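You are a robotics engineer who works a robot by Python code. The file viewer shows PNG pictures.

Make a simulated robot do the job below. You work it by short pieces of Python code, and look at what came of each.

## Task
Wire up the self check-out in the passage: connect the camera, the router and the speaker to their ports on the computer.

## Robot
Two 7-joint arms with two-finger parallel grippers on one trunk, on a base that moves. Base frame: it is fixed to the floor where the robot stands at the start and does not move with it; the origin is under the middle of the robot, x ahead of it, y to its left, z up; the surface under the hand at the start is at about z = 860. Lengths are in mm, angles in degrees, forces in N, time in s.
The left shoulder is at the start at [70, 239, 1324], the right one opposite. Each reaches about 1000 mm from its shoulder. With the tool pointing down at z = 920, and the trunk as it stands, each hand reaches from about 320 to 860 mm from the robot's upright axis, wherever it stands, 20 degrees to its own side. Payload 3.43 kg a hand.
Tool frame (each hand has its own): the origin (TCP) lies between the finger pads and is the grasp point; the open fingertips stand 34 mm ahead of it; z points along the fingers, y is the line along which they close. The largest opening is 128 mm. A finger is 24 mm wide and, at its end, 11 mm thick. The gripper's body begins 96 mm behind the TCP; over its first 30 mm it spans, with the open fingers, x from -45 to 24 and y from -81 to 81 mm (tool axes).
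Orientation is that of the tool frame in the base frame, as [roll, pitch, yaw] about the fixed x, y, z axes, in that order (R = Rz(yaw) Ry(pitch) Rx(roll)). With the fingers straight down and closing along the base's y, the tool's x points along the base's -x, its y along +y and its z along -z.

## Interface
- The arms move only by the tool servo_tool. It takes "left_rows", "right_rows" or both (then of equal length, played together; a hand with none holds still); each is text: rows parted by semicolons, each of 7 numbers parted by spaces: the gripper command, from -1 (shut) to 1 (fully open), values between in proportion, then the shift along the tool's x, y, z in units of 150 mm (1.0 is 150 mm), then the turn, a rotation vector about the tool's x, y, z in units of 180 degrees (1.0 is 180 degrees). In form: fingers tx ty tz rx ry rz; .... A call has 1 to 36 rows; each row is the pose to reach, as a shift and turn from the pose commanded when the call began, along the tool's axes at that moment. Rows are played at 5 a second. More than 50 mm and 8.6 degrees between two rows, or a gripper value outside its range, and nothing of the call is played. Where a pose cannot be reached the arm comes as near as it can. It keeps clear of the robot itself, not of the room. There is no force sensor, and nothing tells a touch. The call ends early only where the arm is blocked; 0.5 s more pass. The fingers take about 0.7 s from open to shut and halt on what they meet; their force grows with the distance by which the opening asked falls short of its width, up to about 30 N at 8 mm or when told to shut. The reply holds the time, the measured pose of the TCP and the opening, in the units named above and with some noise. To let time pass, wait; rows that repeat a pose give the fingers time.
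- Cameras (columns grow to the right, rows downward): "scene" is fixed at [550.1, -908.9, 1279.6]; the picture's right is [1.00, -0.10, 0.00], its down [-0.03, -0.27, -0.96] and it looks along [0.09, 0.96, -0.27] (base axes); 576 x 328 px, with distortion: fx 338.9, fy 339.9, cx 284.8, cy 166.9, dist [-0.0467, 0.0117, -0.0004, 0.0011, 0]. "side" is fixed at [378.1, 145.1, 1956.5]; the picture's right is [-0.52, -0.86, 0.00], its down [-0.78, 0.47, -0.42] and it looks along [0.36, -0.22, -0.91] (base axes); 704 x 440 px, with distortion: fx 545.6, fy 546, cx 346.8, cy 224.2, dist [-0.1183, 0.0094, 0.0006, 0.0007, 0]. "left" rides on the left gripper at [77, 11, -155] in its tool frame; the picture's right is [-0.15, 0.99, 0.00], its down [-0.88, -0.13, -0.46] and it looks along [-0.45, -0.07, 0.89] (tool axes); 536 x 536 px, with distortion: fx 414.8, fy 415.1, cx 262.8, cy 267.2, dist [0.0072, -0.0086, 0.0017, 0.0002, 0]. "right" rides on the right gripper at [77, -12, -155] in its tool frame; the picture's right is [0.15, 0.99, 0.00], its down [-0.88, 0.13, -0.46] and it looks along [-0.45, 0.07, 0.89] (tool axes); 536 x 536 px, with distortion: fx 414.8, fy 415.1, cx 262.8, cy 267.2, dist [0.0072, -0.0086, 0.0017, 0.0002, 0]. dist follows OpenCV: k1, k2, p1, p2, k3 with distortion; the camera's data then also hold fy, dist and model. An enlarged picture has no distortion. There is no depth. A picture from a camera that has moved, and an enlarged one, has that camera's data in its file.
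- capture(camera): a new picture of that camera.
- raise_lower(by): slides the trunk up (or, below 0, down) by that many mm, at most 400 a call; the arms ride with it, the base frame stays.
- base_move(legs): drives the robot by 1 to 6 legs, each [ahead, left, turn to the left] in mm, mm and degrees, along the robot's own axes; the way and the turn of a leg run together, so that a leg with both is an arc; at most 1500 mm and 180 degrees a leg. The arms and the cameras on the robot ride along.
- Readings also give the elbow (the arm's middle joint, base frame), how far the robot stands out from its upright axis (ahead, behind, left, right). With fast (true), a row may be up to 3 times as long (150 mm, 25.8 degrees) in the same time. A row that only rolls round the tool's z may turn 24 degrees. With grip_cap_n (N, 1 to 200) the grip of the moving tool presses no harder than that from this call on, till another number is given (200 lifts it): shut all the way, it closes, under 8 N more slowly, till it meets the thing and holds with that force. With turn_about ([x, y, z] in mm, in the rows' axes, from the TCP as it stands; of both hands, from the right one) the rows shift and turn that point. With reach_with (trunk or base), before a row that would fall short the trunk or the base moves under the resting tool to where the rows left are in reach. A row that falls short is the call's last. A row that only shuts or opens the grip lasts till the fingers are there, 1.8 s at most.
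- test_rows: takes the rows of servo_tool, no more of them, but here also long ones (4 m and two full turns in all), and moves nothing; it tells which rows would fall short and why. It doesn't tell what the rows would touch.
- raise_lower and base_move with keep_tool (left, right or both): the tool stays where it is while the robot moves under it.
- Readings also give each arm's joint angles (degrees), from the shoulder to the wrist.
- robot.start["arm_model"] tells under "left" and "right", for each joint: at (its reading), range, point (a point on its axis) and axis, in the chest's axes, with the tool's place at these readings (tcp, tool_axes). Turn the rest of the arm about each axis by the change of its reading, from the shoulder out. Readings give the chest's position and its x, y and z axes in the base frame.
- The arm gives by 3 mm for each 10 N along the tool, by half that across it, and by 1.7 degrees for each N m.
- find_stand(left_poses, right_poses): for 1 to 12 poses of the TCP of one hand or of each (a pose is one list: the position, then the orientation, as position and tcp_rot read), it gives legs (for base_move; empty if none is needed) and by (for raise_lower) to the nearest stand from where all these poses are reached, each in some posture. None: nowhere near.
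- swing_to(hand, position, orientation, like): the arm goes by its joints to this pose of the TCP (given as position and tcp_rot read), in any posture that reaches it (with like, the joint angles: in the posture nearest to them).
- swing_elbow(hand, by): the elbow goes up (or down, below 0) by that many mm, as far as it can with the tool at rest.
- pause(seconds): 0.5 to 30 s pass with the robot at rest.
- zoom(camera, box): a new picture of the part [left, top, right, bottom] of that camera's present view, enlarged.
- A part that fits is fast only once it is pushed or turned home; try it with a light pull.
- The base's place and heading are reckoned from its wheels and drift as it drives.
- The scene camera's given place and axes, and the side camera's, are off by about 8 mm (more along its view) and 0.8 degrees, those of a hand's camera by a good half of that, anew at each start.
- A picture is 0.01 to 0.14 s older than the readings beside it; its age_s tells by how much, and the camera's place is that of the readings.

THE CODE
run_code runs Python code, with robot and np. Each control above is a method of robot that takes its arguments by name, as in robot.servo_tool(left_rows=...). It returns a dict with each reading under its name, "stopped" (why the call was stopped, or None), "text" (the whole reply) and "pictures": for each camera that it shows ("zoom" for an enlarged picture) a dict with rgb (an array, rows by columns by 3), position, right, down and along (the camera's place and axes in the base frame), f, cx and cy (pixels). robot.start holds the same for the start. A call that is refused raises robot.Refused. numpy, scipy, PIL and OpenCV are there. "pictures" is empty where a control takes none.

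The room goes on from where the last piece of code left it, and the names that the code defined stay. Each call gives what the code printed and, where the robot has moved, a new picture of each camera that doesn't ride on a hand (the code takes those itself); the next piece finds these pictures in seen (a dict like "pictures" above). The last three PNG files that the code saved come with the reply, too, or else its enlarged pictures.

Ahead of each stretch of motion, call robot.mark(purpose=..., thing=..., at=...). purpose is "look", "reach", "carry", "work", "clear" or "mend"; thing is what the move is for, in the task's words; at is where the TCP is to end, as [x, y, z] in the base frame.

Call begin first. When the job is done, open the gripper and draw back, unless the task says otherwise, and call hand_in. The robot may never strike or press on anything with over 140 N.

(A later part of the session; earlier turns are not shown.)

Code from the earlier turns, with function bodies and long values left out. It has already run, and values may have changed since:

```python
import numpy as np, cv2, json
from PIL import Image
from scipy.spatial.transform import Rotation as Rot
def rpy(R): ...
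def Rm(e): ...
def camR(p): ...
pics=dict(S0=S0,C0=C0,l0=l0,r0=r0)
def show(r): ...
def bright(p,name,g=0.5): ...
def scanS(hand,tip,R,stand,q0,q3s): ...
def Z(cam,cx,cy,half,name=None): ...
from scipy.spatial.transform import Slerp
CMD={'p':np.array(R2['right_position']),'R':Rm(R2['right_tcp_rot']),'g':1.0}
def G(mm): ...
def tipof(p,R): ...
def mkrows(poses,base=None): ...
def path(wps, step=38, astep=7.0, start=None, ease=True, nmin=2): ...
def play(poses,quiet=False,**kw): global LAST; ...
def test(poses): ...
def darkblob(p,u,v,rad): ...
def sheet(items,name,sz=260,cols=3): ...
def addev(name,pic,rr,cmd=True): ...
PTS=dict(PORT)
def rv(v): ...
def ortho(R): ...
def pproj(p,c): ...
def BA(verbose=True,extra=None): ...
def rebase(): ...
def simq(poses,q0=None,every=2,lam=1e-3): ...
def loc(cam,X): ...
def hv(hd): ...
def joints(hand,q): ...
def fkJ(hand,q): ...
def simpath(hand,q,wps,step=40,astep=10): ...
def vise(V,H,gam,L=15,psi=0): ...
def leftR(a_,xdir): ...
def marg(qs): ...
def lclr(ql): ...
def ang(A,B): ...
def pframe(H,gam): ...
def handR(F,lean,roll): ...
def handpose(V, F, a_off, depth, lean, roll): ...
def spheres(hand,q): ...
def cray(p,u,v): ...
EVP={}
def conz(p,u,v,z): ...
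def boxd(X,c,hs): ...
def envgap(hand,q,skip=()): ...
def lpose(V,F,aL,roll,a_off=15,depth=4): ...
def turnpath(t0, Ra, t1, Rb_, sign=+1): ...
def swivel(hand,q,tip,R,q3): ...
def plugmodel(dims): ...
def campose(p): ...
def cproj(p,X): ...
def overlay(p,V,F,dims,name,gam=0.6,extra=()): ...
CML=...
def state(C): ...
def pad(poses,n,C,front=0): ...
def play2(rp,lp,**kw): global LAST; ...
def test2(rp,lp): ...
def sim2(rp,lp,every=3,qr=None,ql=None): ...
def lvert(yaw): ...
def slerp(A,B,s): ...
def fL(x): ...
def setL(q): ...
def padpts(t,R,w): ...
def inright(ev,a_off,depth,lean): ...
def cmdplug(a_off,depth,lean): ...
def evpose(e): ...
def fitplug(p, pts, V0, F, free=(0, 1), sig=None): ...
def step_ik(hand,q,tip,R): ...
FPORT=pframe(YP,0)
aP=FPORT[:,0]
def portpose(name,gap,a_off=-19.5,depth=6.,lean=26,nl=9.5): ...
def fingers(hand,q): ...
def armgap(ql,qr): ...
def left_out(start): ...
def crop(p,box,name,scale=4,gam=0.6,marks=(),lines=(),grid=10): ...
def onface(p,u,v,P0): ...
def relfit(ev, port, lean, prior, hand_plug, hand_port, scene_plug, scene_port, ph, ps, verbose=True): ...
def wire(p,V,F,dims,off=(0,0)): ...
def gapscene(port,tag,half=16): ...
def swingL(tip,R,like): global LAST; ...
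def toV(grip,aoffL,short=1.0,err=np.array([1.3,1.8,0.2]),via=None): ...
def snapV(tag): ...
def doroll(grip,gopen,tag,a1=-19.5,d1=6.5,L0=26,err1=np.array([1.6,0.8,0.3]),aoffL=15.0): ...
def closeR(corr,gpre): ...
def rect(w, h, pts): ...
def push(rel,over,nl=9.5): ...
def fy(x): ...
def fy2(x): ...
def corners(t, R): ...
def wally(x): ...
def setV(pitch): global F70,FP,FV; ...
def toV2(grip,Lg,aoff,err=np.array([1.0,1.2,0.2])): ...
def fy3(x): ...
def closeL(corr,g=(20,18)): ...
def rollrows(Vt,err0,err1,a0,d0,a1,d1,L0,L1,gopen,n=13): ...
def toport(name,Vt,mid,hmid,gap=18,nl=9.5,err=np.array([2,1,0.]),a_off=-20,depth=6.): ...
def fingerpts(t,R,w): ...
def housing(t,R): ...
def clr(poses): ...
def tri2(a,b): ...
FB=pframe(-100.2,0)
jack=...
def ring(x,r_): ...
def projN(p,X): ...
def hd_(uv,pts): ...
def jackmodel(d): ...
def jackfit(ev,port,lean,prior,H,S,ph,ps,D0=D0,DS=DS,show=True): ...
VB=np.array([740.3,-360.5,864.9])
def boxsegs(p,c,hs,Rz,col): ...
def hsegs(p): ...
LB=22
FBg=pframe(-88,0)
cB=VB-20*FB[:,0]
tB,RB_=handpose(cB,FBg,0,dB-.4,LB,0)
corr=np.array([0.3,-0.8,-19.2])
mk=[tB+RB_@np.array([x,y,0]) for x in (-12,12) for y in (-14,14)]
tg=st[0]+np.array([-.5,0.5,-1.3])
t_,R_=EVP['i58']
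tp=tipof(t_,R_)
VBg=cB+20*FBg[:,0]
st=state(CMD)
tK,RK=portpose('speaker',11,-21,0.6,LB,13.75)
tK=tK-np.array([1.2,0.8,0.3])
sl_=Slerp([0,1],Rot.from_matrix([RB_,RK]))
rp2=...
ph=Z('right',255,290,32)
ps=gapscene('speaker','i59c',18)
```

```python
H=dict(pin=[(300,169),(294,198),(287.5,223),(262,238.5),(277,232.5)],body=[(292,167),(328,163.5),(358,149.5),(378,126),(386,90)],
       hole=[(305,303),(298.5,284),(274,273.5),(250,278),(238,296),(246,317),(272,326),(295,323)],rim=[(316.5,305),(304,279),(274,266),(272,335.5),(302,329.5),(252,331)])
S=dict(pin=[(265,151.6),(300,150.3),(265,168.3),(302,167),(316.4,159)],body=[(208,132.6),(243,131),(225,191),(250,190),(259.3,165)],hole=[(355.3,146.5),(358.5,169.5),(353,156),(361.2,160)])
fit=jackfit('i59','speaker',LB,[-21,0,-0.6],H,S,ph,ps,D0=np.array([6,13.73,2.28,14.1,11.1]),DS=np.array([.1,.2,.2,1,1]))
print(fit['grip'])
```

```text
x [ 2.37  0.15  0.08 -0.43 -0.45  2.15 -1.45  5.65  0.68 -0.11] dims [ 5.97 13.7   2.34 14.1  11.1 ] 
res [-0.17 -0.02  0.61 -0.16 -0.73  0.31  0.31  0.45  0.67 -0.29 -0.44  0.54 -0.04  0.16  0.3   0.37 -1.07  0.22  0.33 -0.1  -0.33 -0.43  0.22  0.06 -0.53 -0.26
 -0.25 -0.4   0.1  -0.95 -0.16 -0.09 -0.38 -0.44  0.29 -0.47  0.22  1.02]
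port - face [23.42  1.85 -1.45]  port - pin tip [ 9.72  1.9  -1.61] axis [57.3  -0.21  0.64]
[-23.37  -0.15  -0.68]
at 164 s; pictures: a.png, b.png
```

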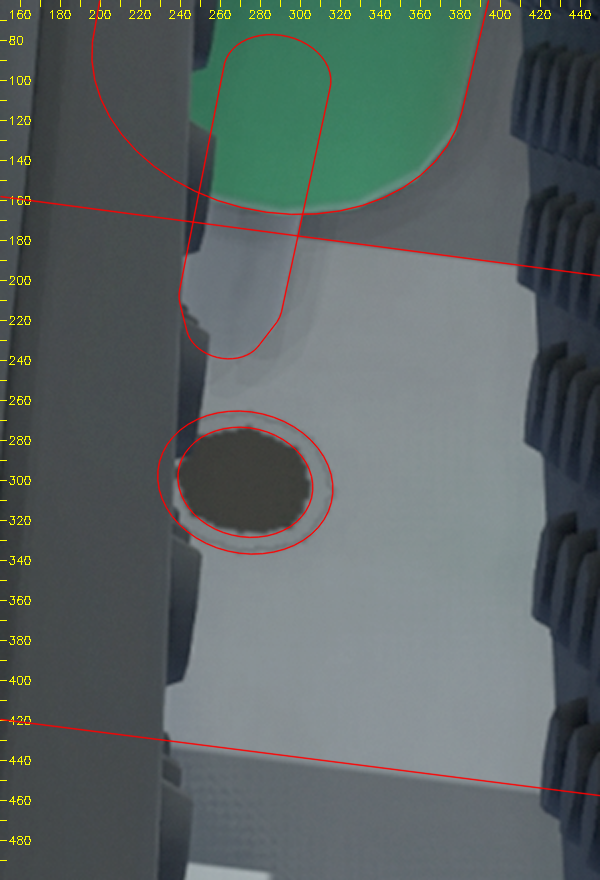

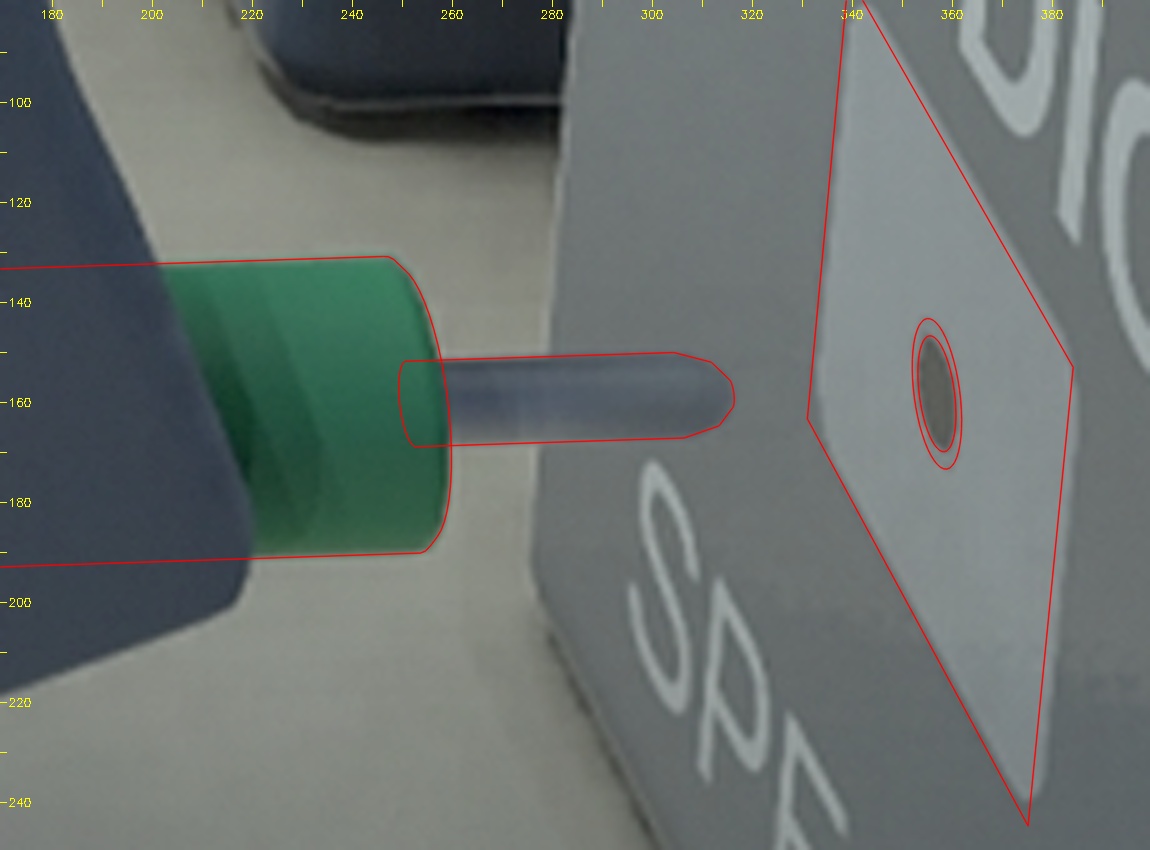

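```python
gripB=fit['grip']; st=state(CMD); adv=6.3; c_=np.array([0,1.7,-1.45])
rows=[(st[0]+FPORT@(c_*b+np.array([adv*a,0,0])),st[1],-1.) for a,b in [(.3,.55),(.7,.95),(.92,1),(1,1)]]
robot.mark(purpose="carry",thing="green audio plug to the speaker's AUDIO port",at=[float(v) for v in rows[-1][0]-34*st[1][:,2]])
r=play(rows)
ph=Z('right',255,290,32); ph['ev']='i60'; addev('i60',ph,LAST); evpose('i60'); pics['i60d']=ph
ps=gapscene('speaker','i60c',18)
crop(ph,(200,120,400,340),'a.png',4,gam=0.7); crop(ps,(230,100,400,230),'b.png',6,gam=.7)
```

```text
t 165.2 rows 4 stopped None tip [ 758.47 -377.78  902.1 ] err [ 0.41  0.28 -0.13] [ 0.09 -0.11 -0.11] w 10.7
   q [68.9, 80.7, -95.6, 119.4, -130.0, 61.9, -103.2] elbow [485.8, -636.3, 1284.9] chest [97.4, -87.1, 1323.4]
at 165 s; pictures: scene, side, a.png, b.png
```

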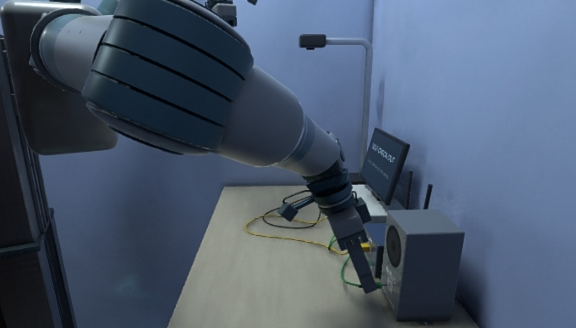

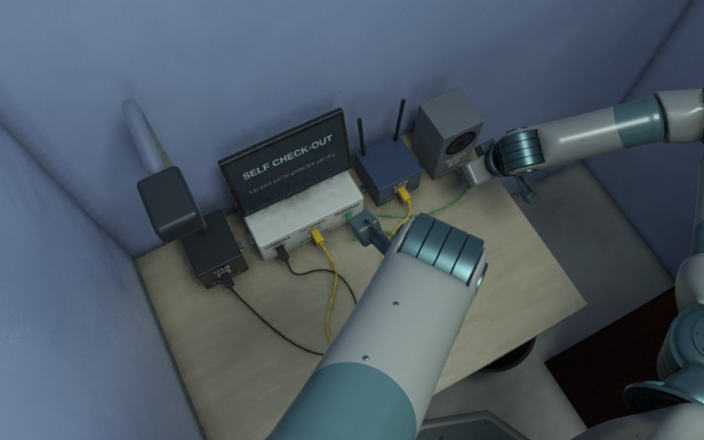

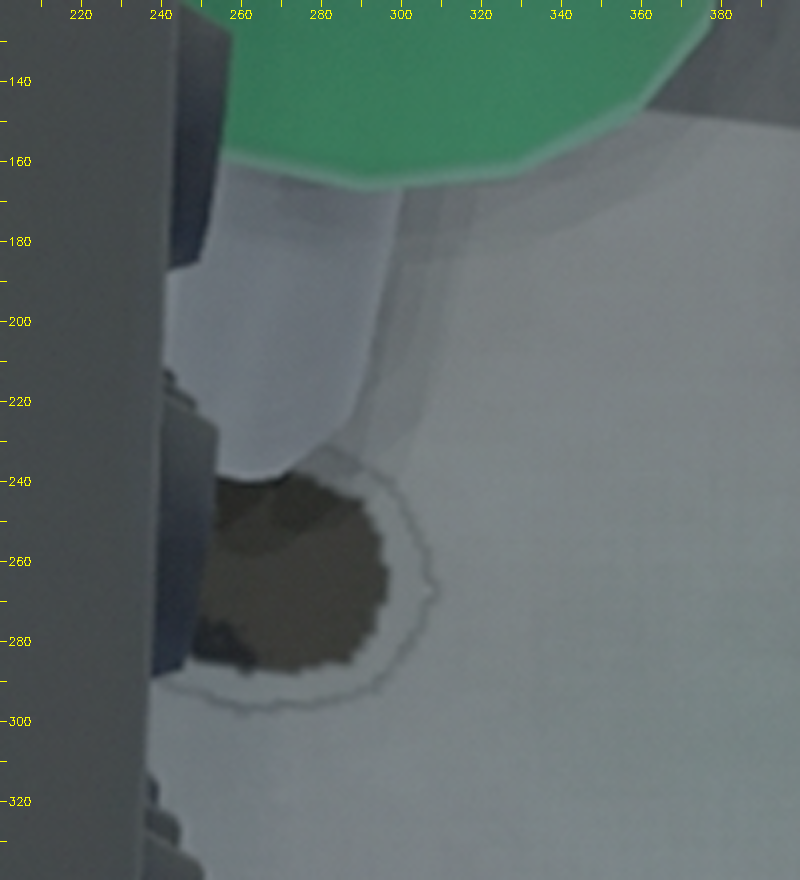

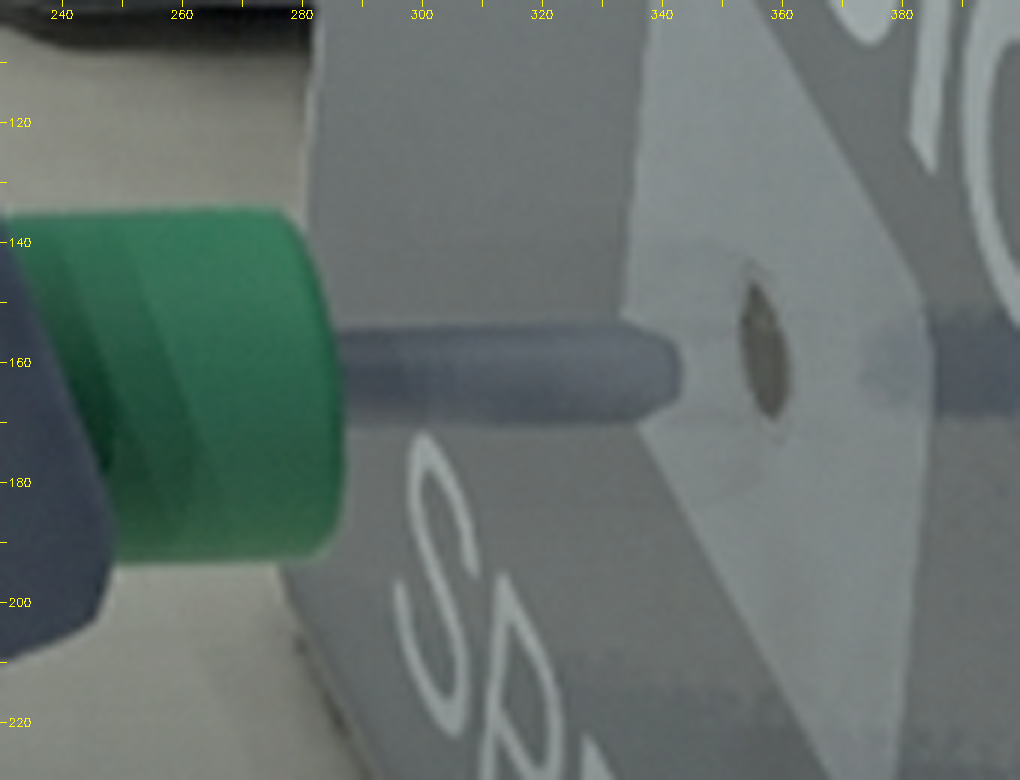

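```python
H=dict(pin=[(300,169),(294.5,198),(287.5,224),(262,240),(277,234)],body=[(292,167),(328,163.5),(359,148.5),(378,126)],
       hole=[(297,265),(290.5,245),(276,238.5),(287,285),(270,288),(250,284)],rim=[(309,267),(297,240),(280,231),(261,298),(294,292),(243,291)])
S=dict(pin=[(292,154.2),(328,153.2),(305,170.6),(330,170),(343.4,161.5)],body=[(235,135.4),(270,134.2),(255,193.7),(277,193),(287.3,168)],hole=[(355.3,146.5),(358.5,169.5),(353,156),(361.2,160)])
fit=jackfit('i60','speaker',LB,gripB,H,S,ph,ps,D0=np.array([6,13.72,2.3,14.1,11.1]),DS=np.array([.1,.2,.2,1,1]),show=False)
```

```text
x [ 0.37  0.05 -0.27 -0.65  0.43  1.98 -1.22  1.27  1.29 -0.1 ] dims [ 5.96 13.67  2.27 14.1  11.1 ] 
res [-0.4   0.    0.61  0.37 -0.5   0.22  0.15  0.13  0.51 -0.95  0.65 -0.36  0.11 -0.86 -0.68 -0.03  0.3  -0.22  0.27  0.23 -0.18 -0.05 -0.46 -0.41  0.03 -0.4
 -0.52 -0.52 -0.2  -0.09 -0.2   0.92 -0.01  0.38  1.15]
port - face [16.96  0.65  0.26]  port - pin tip [3.3  0.71 0.07] axis [57.29 -0.21  0.78]
at 165 s; pictures: none, as the robot has not moved
```

```python
st=state(CMD); c_=np.array([0,0.55,0.05])
rows=[(st[0]+FPORT@(c_*b+np.array([a,0,0])),st[1],-1.) for a,b in [(1.2,1),(3.4,1),(5.6,1)]]
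robot.mark(purpose="work",thing="start the green plug into the speaker's AUDIO port",at=[float(v) for v in rows[-1][0]-34*st[1][:,2]])
r=play(rows)
ph=Z('right',255,290,32); ph['ev']='i61'; addev('i61',ph,LAST); evpose('i61'); pics['i61d']=ph
ps=gapscene('speaker','i61c',18)
crop(ph,(200,120,400,340),'a.png',4,gam=0.7); crop(ps,(230,100,400,230),'b.png',6,gam=.7)
```

```text
t 166.4 rows 3 stopped None tip [ 764.37 -377.38  902.5 ] err [0.68 0.44 0.22] [ 0.09 -0.11 -0.11] w 10.7
   q [69.1, 80.2, -95.3, 118.4, -129.6, 61.9, -103.7] elbow [490.3, -634.0, 1281.8] chest [97.2, -87.3, 1323.4]
at 166 s; pictures: scene, side, a.png, b.png
```

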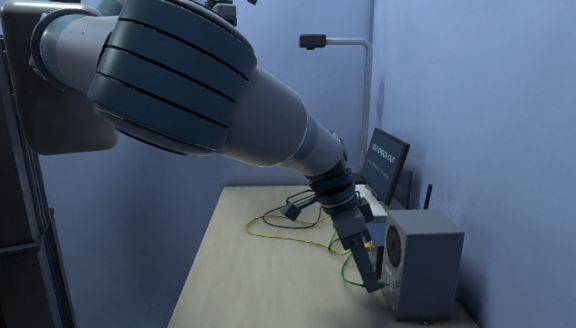

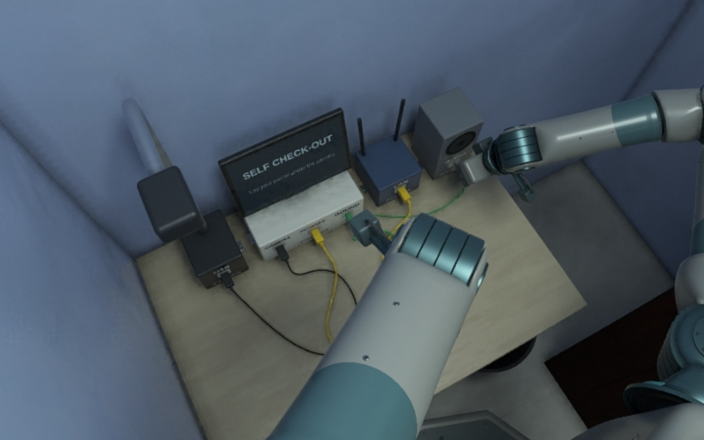

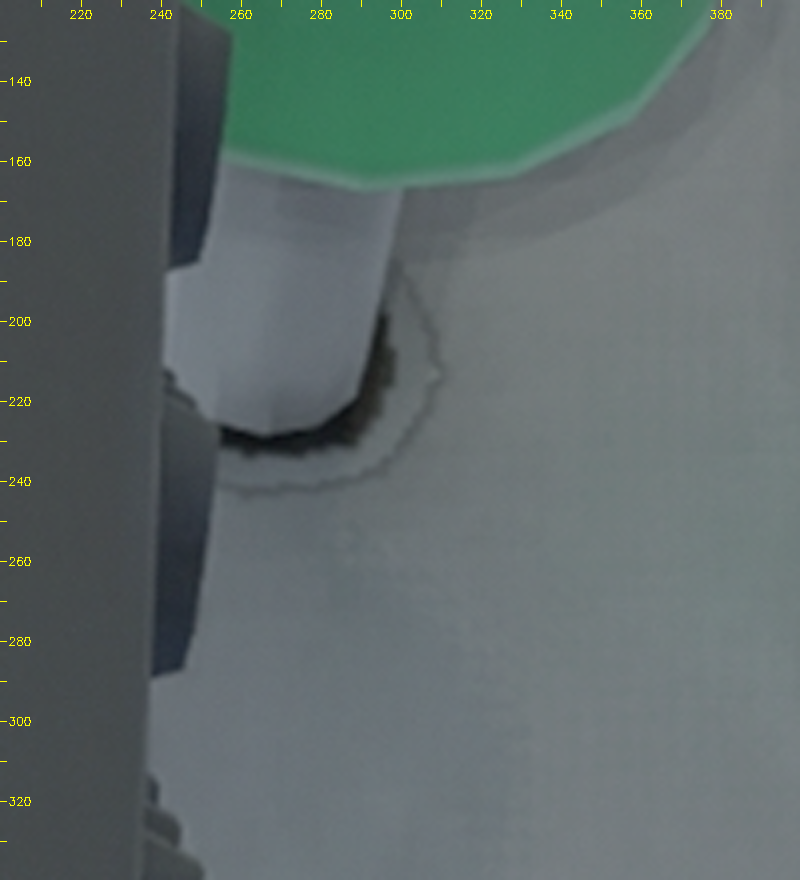

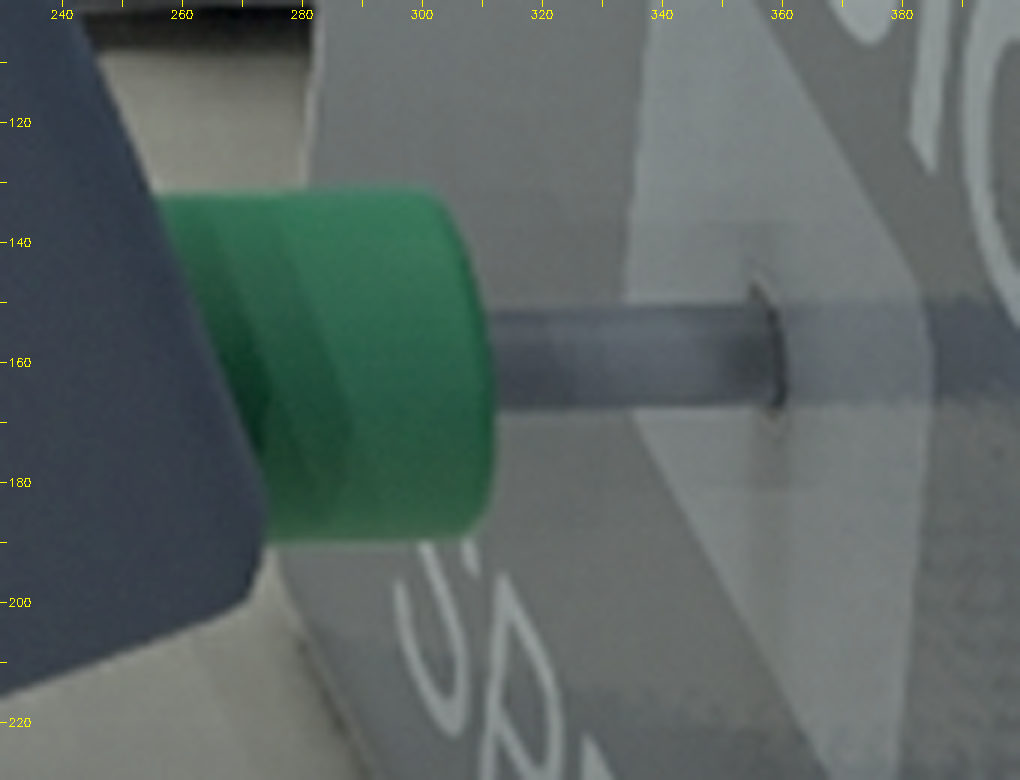

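```python
st=state(CMD); base,Rp=st[0],st[1]; togo=11.3; end=togo+6.3
rows=[(base+aP*x,Rp,-1.) for x in list(np.linspace(0,end,7)[1:])+[end]]
robot.mark(purpose="work",thing="push the green plug home into the speaker's AUDIO port",at=[float(v) for v in rows[-1][0]-34*Rp[:,2]])
r=play(rows)
ph=Z('right',255,290,32); ps=gapscene('speaker','i62c',18)
crop(ph,(200,60,440,340),'a.png',2,gam=0.7); crop(ps,(230,100,400,230),'b.png',6,gam=.7)
```

```text
t 168.0 rows 7 stopped None tip [ 775.4  -377.98  902.69] err [-5.59  0.81  0.52] [ 0.12  0.39 -0.21] w 10.7
   q [69.5, 79.3, -94.8, 115.7, -127.3, 61.6, -106.1] elbow [495.5, -628.1, 1282.5] chest [94.9, -85.9, 1322.4]
at 168 s; pictures: scene, side, a.png, b.png
```

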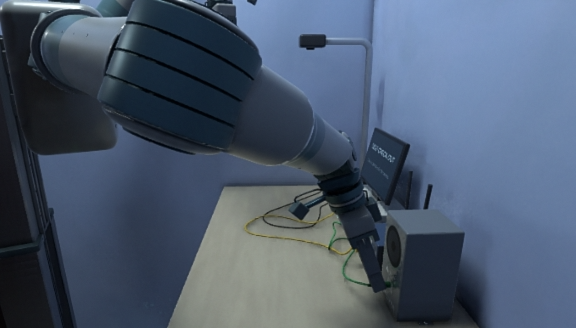

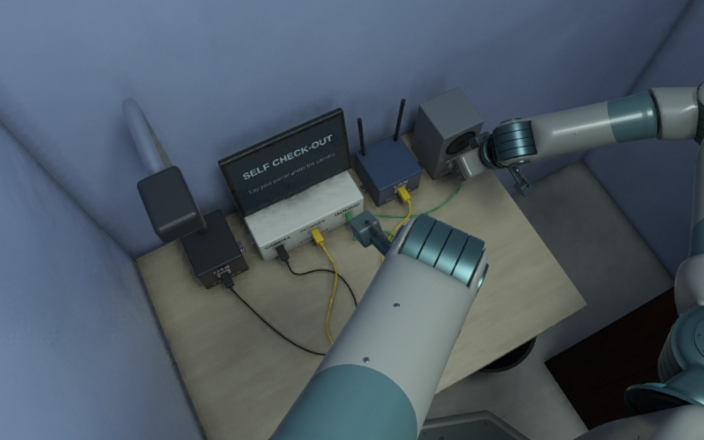

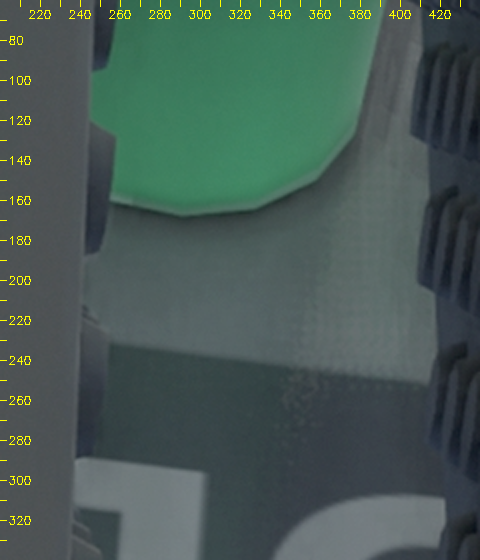

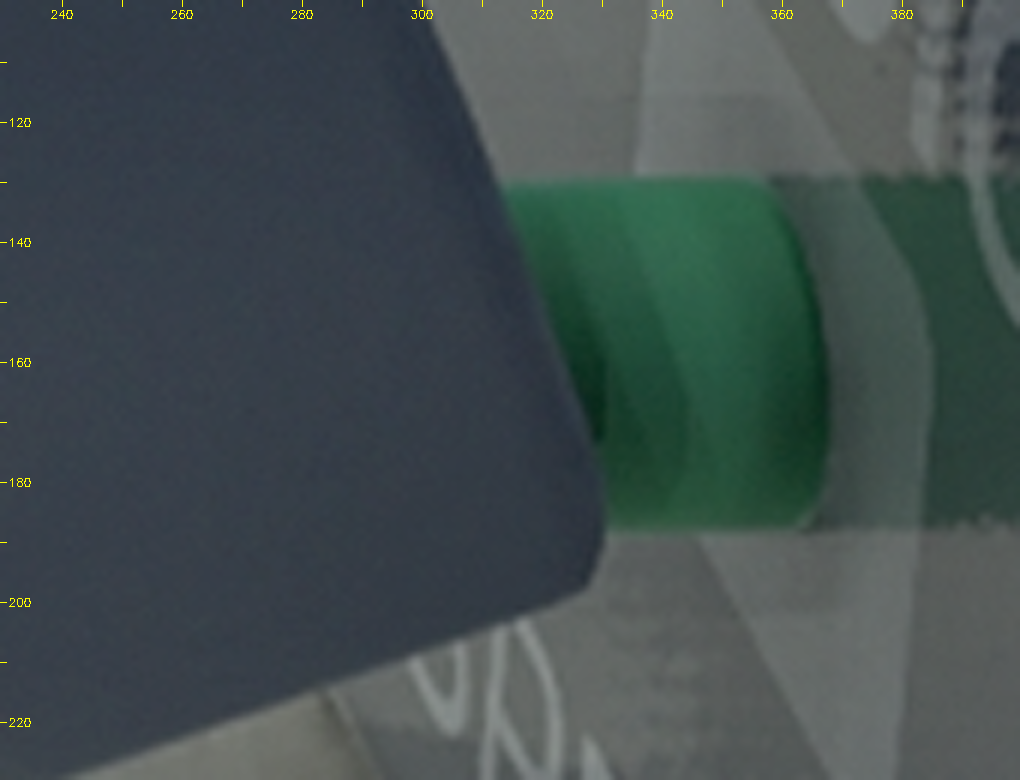

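```python
rows=[(base+aP*x,Rp,-1.) for x in [togo+2.0,togo-2.4,togo-2.4]]
robot.mark(purpose="work",thing="light pull on the green plug in the speaker's AUDIO port",at=[float(v) for v in rows[-1][0]-34*Rp[:,2]])
r=play(rows)
ps=gapscene('speaker','i63c',18)
crop(ps,(230,100,400,230),'a.png',6,gam=.7)
st=state(CMD)
out0=st[0]-36*Rp[:,2]-8*aP; out1=st[0]-120*Rp[:,2]-45*aP+np.array([0,30,0])
rpz=path([(out0,Rp,G(26)),(out1,Rp,G(60))],start=(st[0],Rp,G(26)))
print(np.array([p_[0] for p_ in rpz]).round(),clr(rpz)); sim2(rpz,pad([],len(rpz),CML),every=1)
```

```text
t 168.7 rows 3 stopped None tip [ 775.38 -378.01  902.34] err [2.7  0.33 0.02] [ 0.08 -0.3  -0.21] w 10.7
   q [69.1, 79.6, -94.8, 116.6, -128.7, 61.5, -105.0] elbow [493.7, -629.1, 1285.3] chest [97.4, -86.2, 1322.7]
[[ 762. -378.  920.]
 [ 740. -375.  950.]
 [ 717. -366.  978.]
 [ 693. -351. 1004.]
 [ 683. -343. 1014.]] [(25, 'speaker'), (47, 'speaker'), (70, 'speaker'), (95, 'speaker'), (106, 'speaker')]
0 R [  70   81  -94  119 -127   63 -106] (49, 'speaker') L [ 146    4 -116  113  -37   61   76] (31, 'wall') gap 264 dq 2.0 1.0 err 0.0 0.1
1 R [  72   84  -93  124 -126   67 -105] (55, 'wardrobe') L [ 146    4 -116  113  -37   61   76] (31, 'wall') gap 266 dq 6.0 0.0 err 0.0 0.1
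2 R [  74   85  -91  130 -124   72 -103] (47, 'wardrobe') L [ 146    4 -116  113  -37   61   76] (31, 'wall') gap 268 dq 6.0 0.0 err 0.0 0.1
3 R [  76   85  -89  136 -122   77 -100] (46, 'wardrobe') L [ 146    4 -116  113  -37   61   76] (31, 'wall') gap 260 dq 6.0 0.0 err 0.0 0.1
4 R [  77   85  -89  138 -121   79  -98] (48, 'wardrobe') L [ 146    4 -116  113  -37   61   76] (31, 'wall') gap 247 dq 2.0 0.0 err 0.0 0.1
min [np.float64(246.87474752850773), (46, 'wardrobe'), (31, 'wall')]
at 169 s; pictures: scene, side, a.png
```

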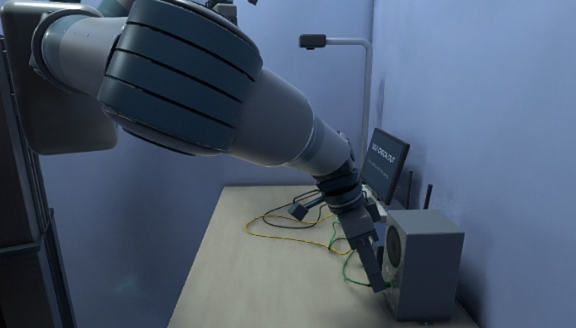

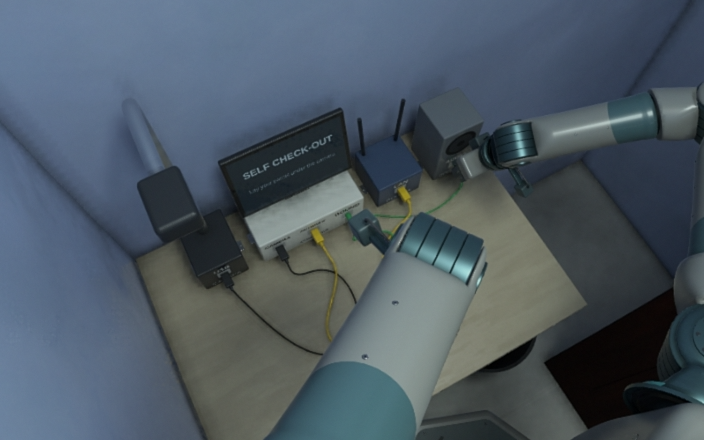

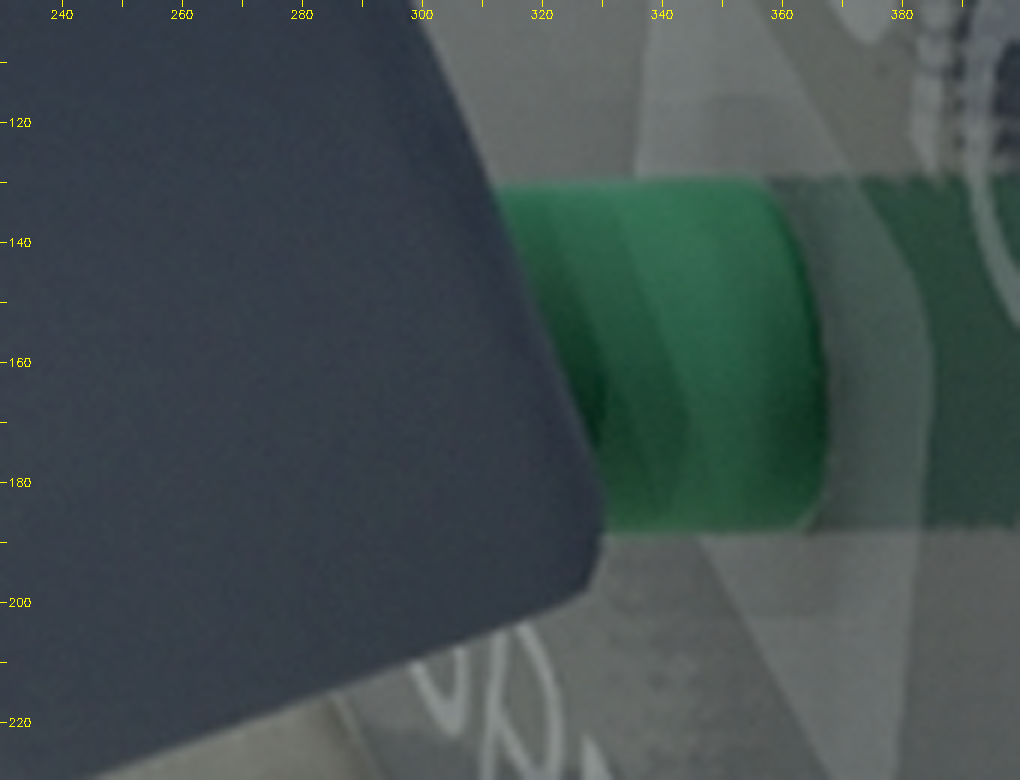

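```python
st=state(CMD)
out0=st[0]-38*Rp[:,2]-8*aP; out1=np.array([690,-300,1020.])
rpz=[(st[0],Rp,G(26))]+path([(out0,Rp,G(26)),(out1,Rp,G(70))],start=(st[0],Rp,G(26)))
print(np.array([p_[0] for p_ in rpz]).round(),clr(rpz)); sim2(rpz,pad([],len(rpz),CML),every=2)
robot.mark(purpose="clear",thing="green plug in the speaker's AUDIO port",at=[float(v) for v in out1-34*Rp[:,2]])
r=play(rpz)
tiles=[]
for cam in ('scene','side'):
    row=[]
    for nm in ('camera','c_cam','c_net','c_snd','router','speaker'):
        p_=Z(cam,*loc(cam,PTS[nm]-10*aP),12 if cam=='scene' else 16); im=p_['rgb']; H_,W_=im.shape[:2]
        im=im[:,W_//2-H_*5//8:W_//2+H_*5//8]; im=cv2.resize((255*(im/255.)**.65).astype(np.uint8),(450,360),interpolation=cv2.INTER_CUBIC).copy()
        cv2.putText(im,nm,(6,20),0,.7,(255,255,0),2); row.append(im)
    Image.fromarray(np.vstack([np.hstack(row[:3]),np.hstack(row[3:])])).save(cam+'_all.png')
p_=Z('scene',340,245,85); Image.fromarray(cv2.resize((255*(p_['rgb']/255.)**.75).astype(np.uint8),None,fx=2,fy=2,interpolation=cv2.INTER_CUBIC)).save('over.png')
```

```text
[[ 773. -378.  902.]
 [ 762. -378.  919.]
 [ 745. -376.  946.]
 [ 728. -365.  971.]
 [ 711. -343.  993.]
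 [ 696. -314. 1013.]
 [ 690. -300. 1020.]] [(14, 'speaker'), (25, 'speaker'), (43, 'speaker'), (60, 'speaker'), (78, 'speaker'), (95, 'speaker'), (101, 'speaker')]
0 R [  69   79  -95  116 -128   61 -106] (35, 'speaker') L [ 146    4 -116  113  -37   61   76] (31, 'wall') gap 263 dq 1.0 1.0 err 0.1 0.1
2 R [  72   83  -93  123 -126   67 -105] (57, 'wardrobe') L [ 146    4 -116  113  -37   61   76] (31, 'wall') gap 266 dq 5.0 0.0 err 0.0 0.1
4 R [  76   83  -90  132 -123   76 -100] (61, 'wardrobe') L [ 146    4 -116  113  -37   61   76] (31, 'wall') gap 265 dq 5.0 0.0 err 0.0 0.1
6 R [  79   78  -88  138 -120   84  -93] (90, 'wardrobe') L [ 146    4 -116  113  -37   61   76] (31, 'wall') gap 210 dq 2.0 0.0 err 0.0 0.1
min [np.float64(209.75409644463605), (35, 'speaker'), (31, 'wall')]
t 171.1 rows 7 stopped None tip [ 689.42 -299.7  1017.82] err [-0.68  0.4  -2.22] [-0.1  -0.19 -0.19] w 69.6
   q [80.3, 77.9, -89.9, 138.6, -120.8, 84.3, -91.8] elbow [512.7, -621.6, 1301.1] chest [97.0, -86.0, 1322.8]
at 171 s; pictures: scene, side, scene_all.png, side_all.png, over.png
```

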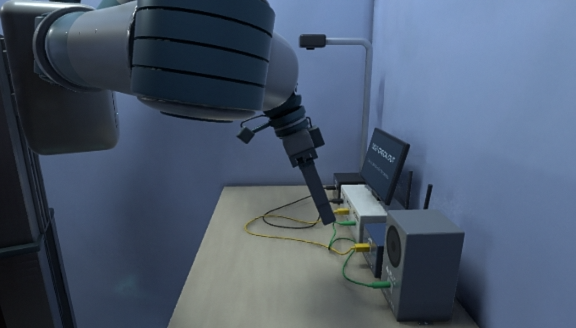

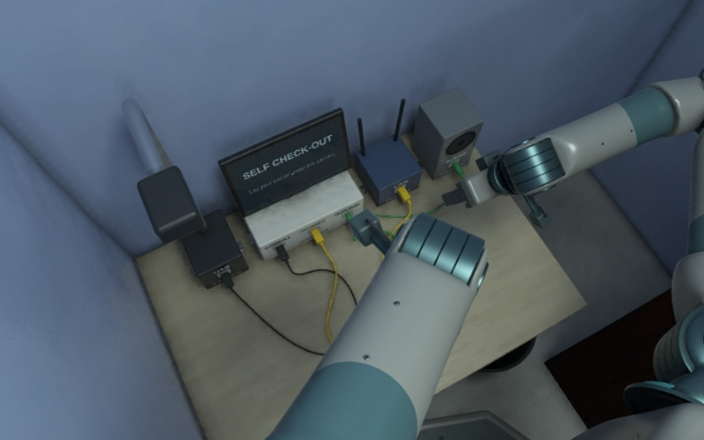

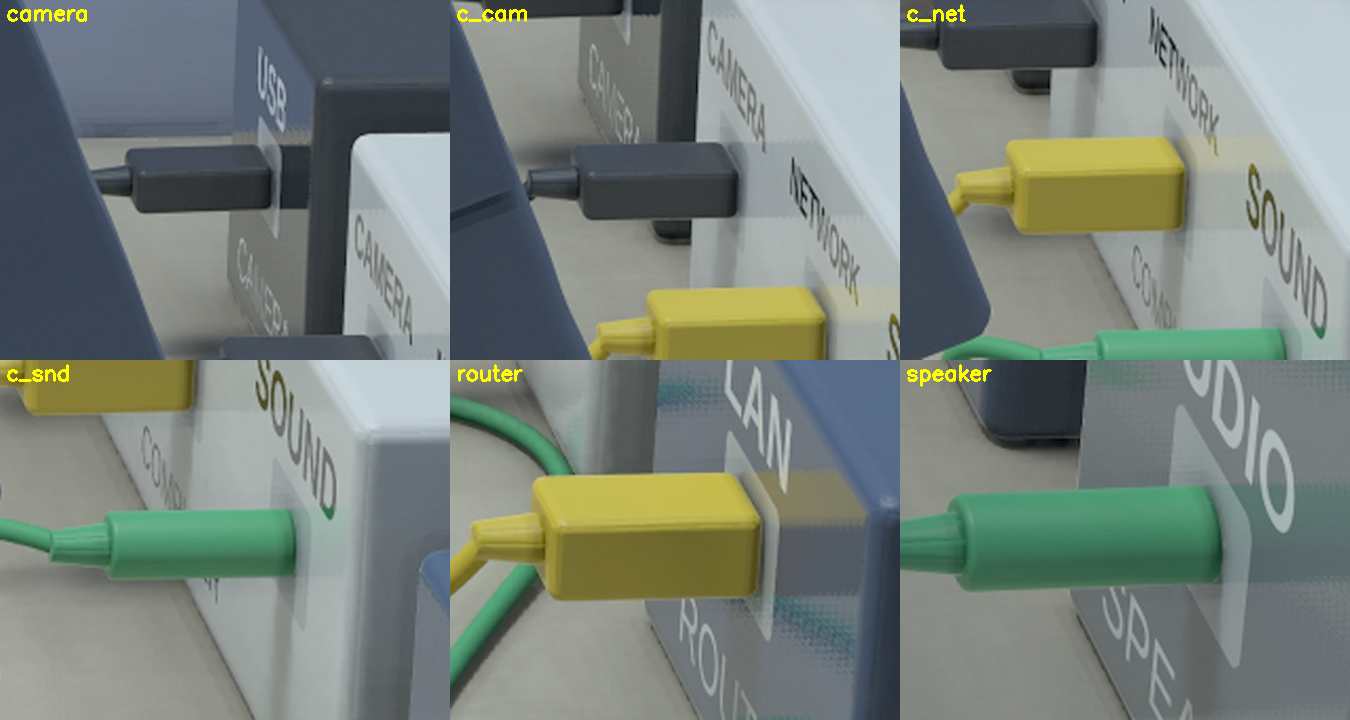

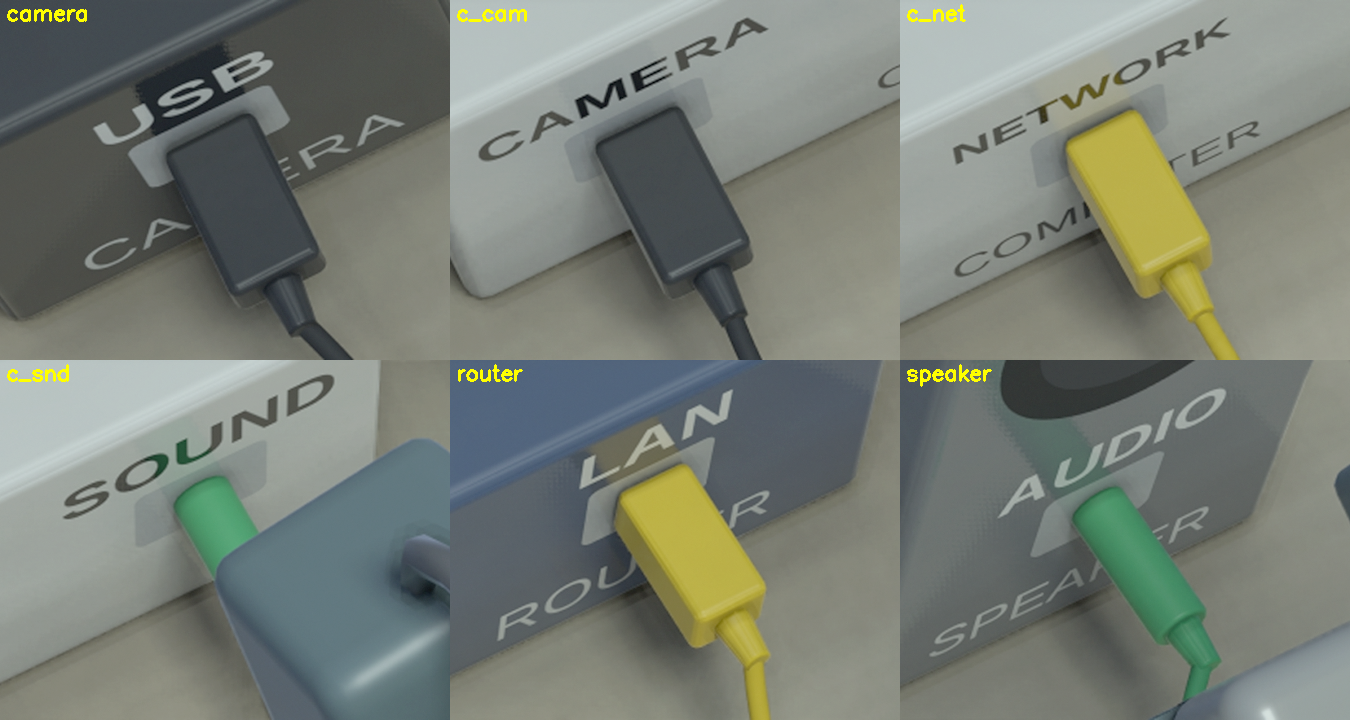

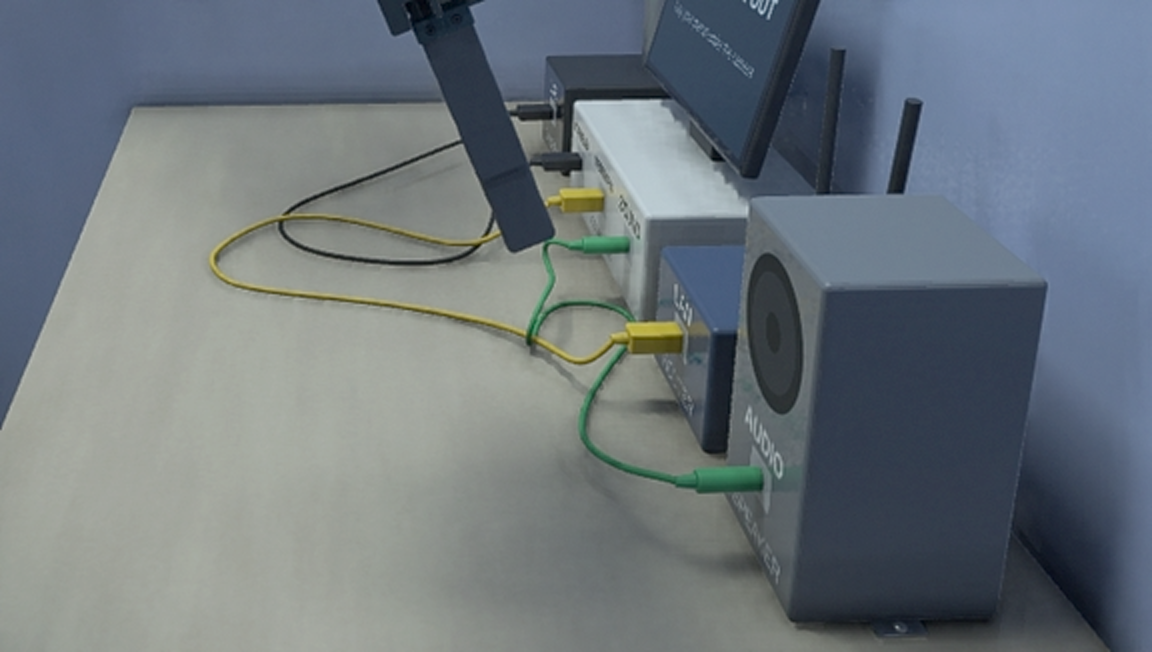

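Request:
hand_in()

```text
Handed in.
```

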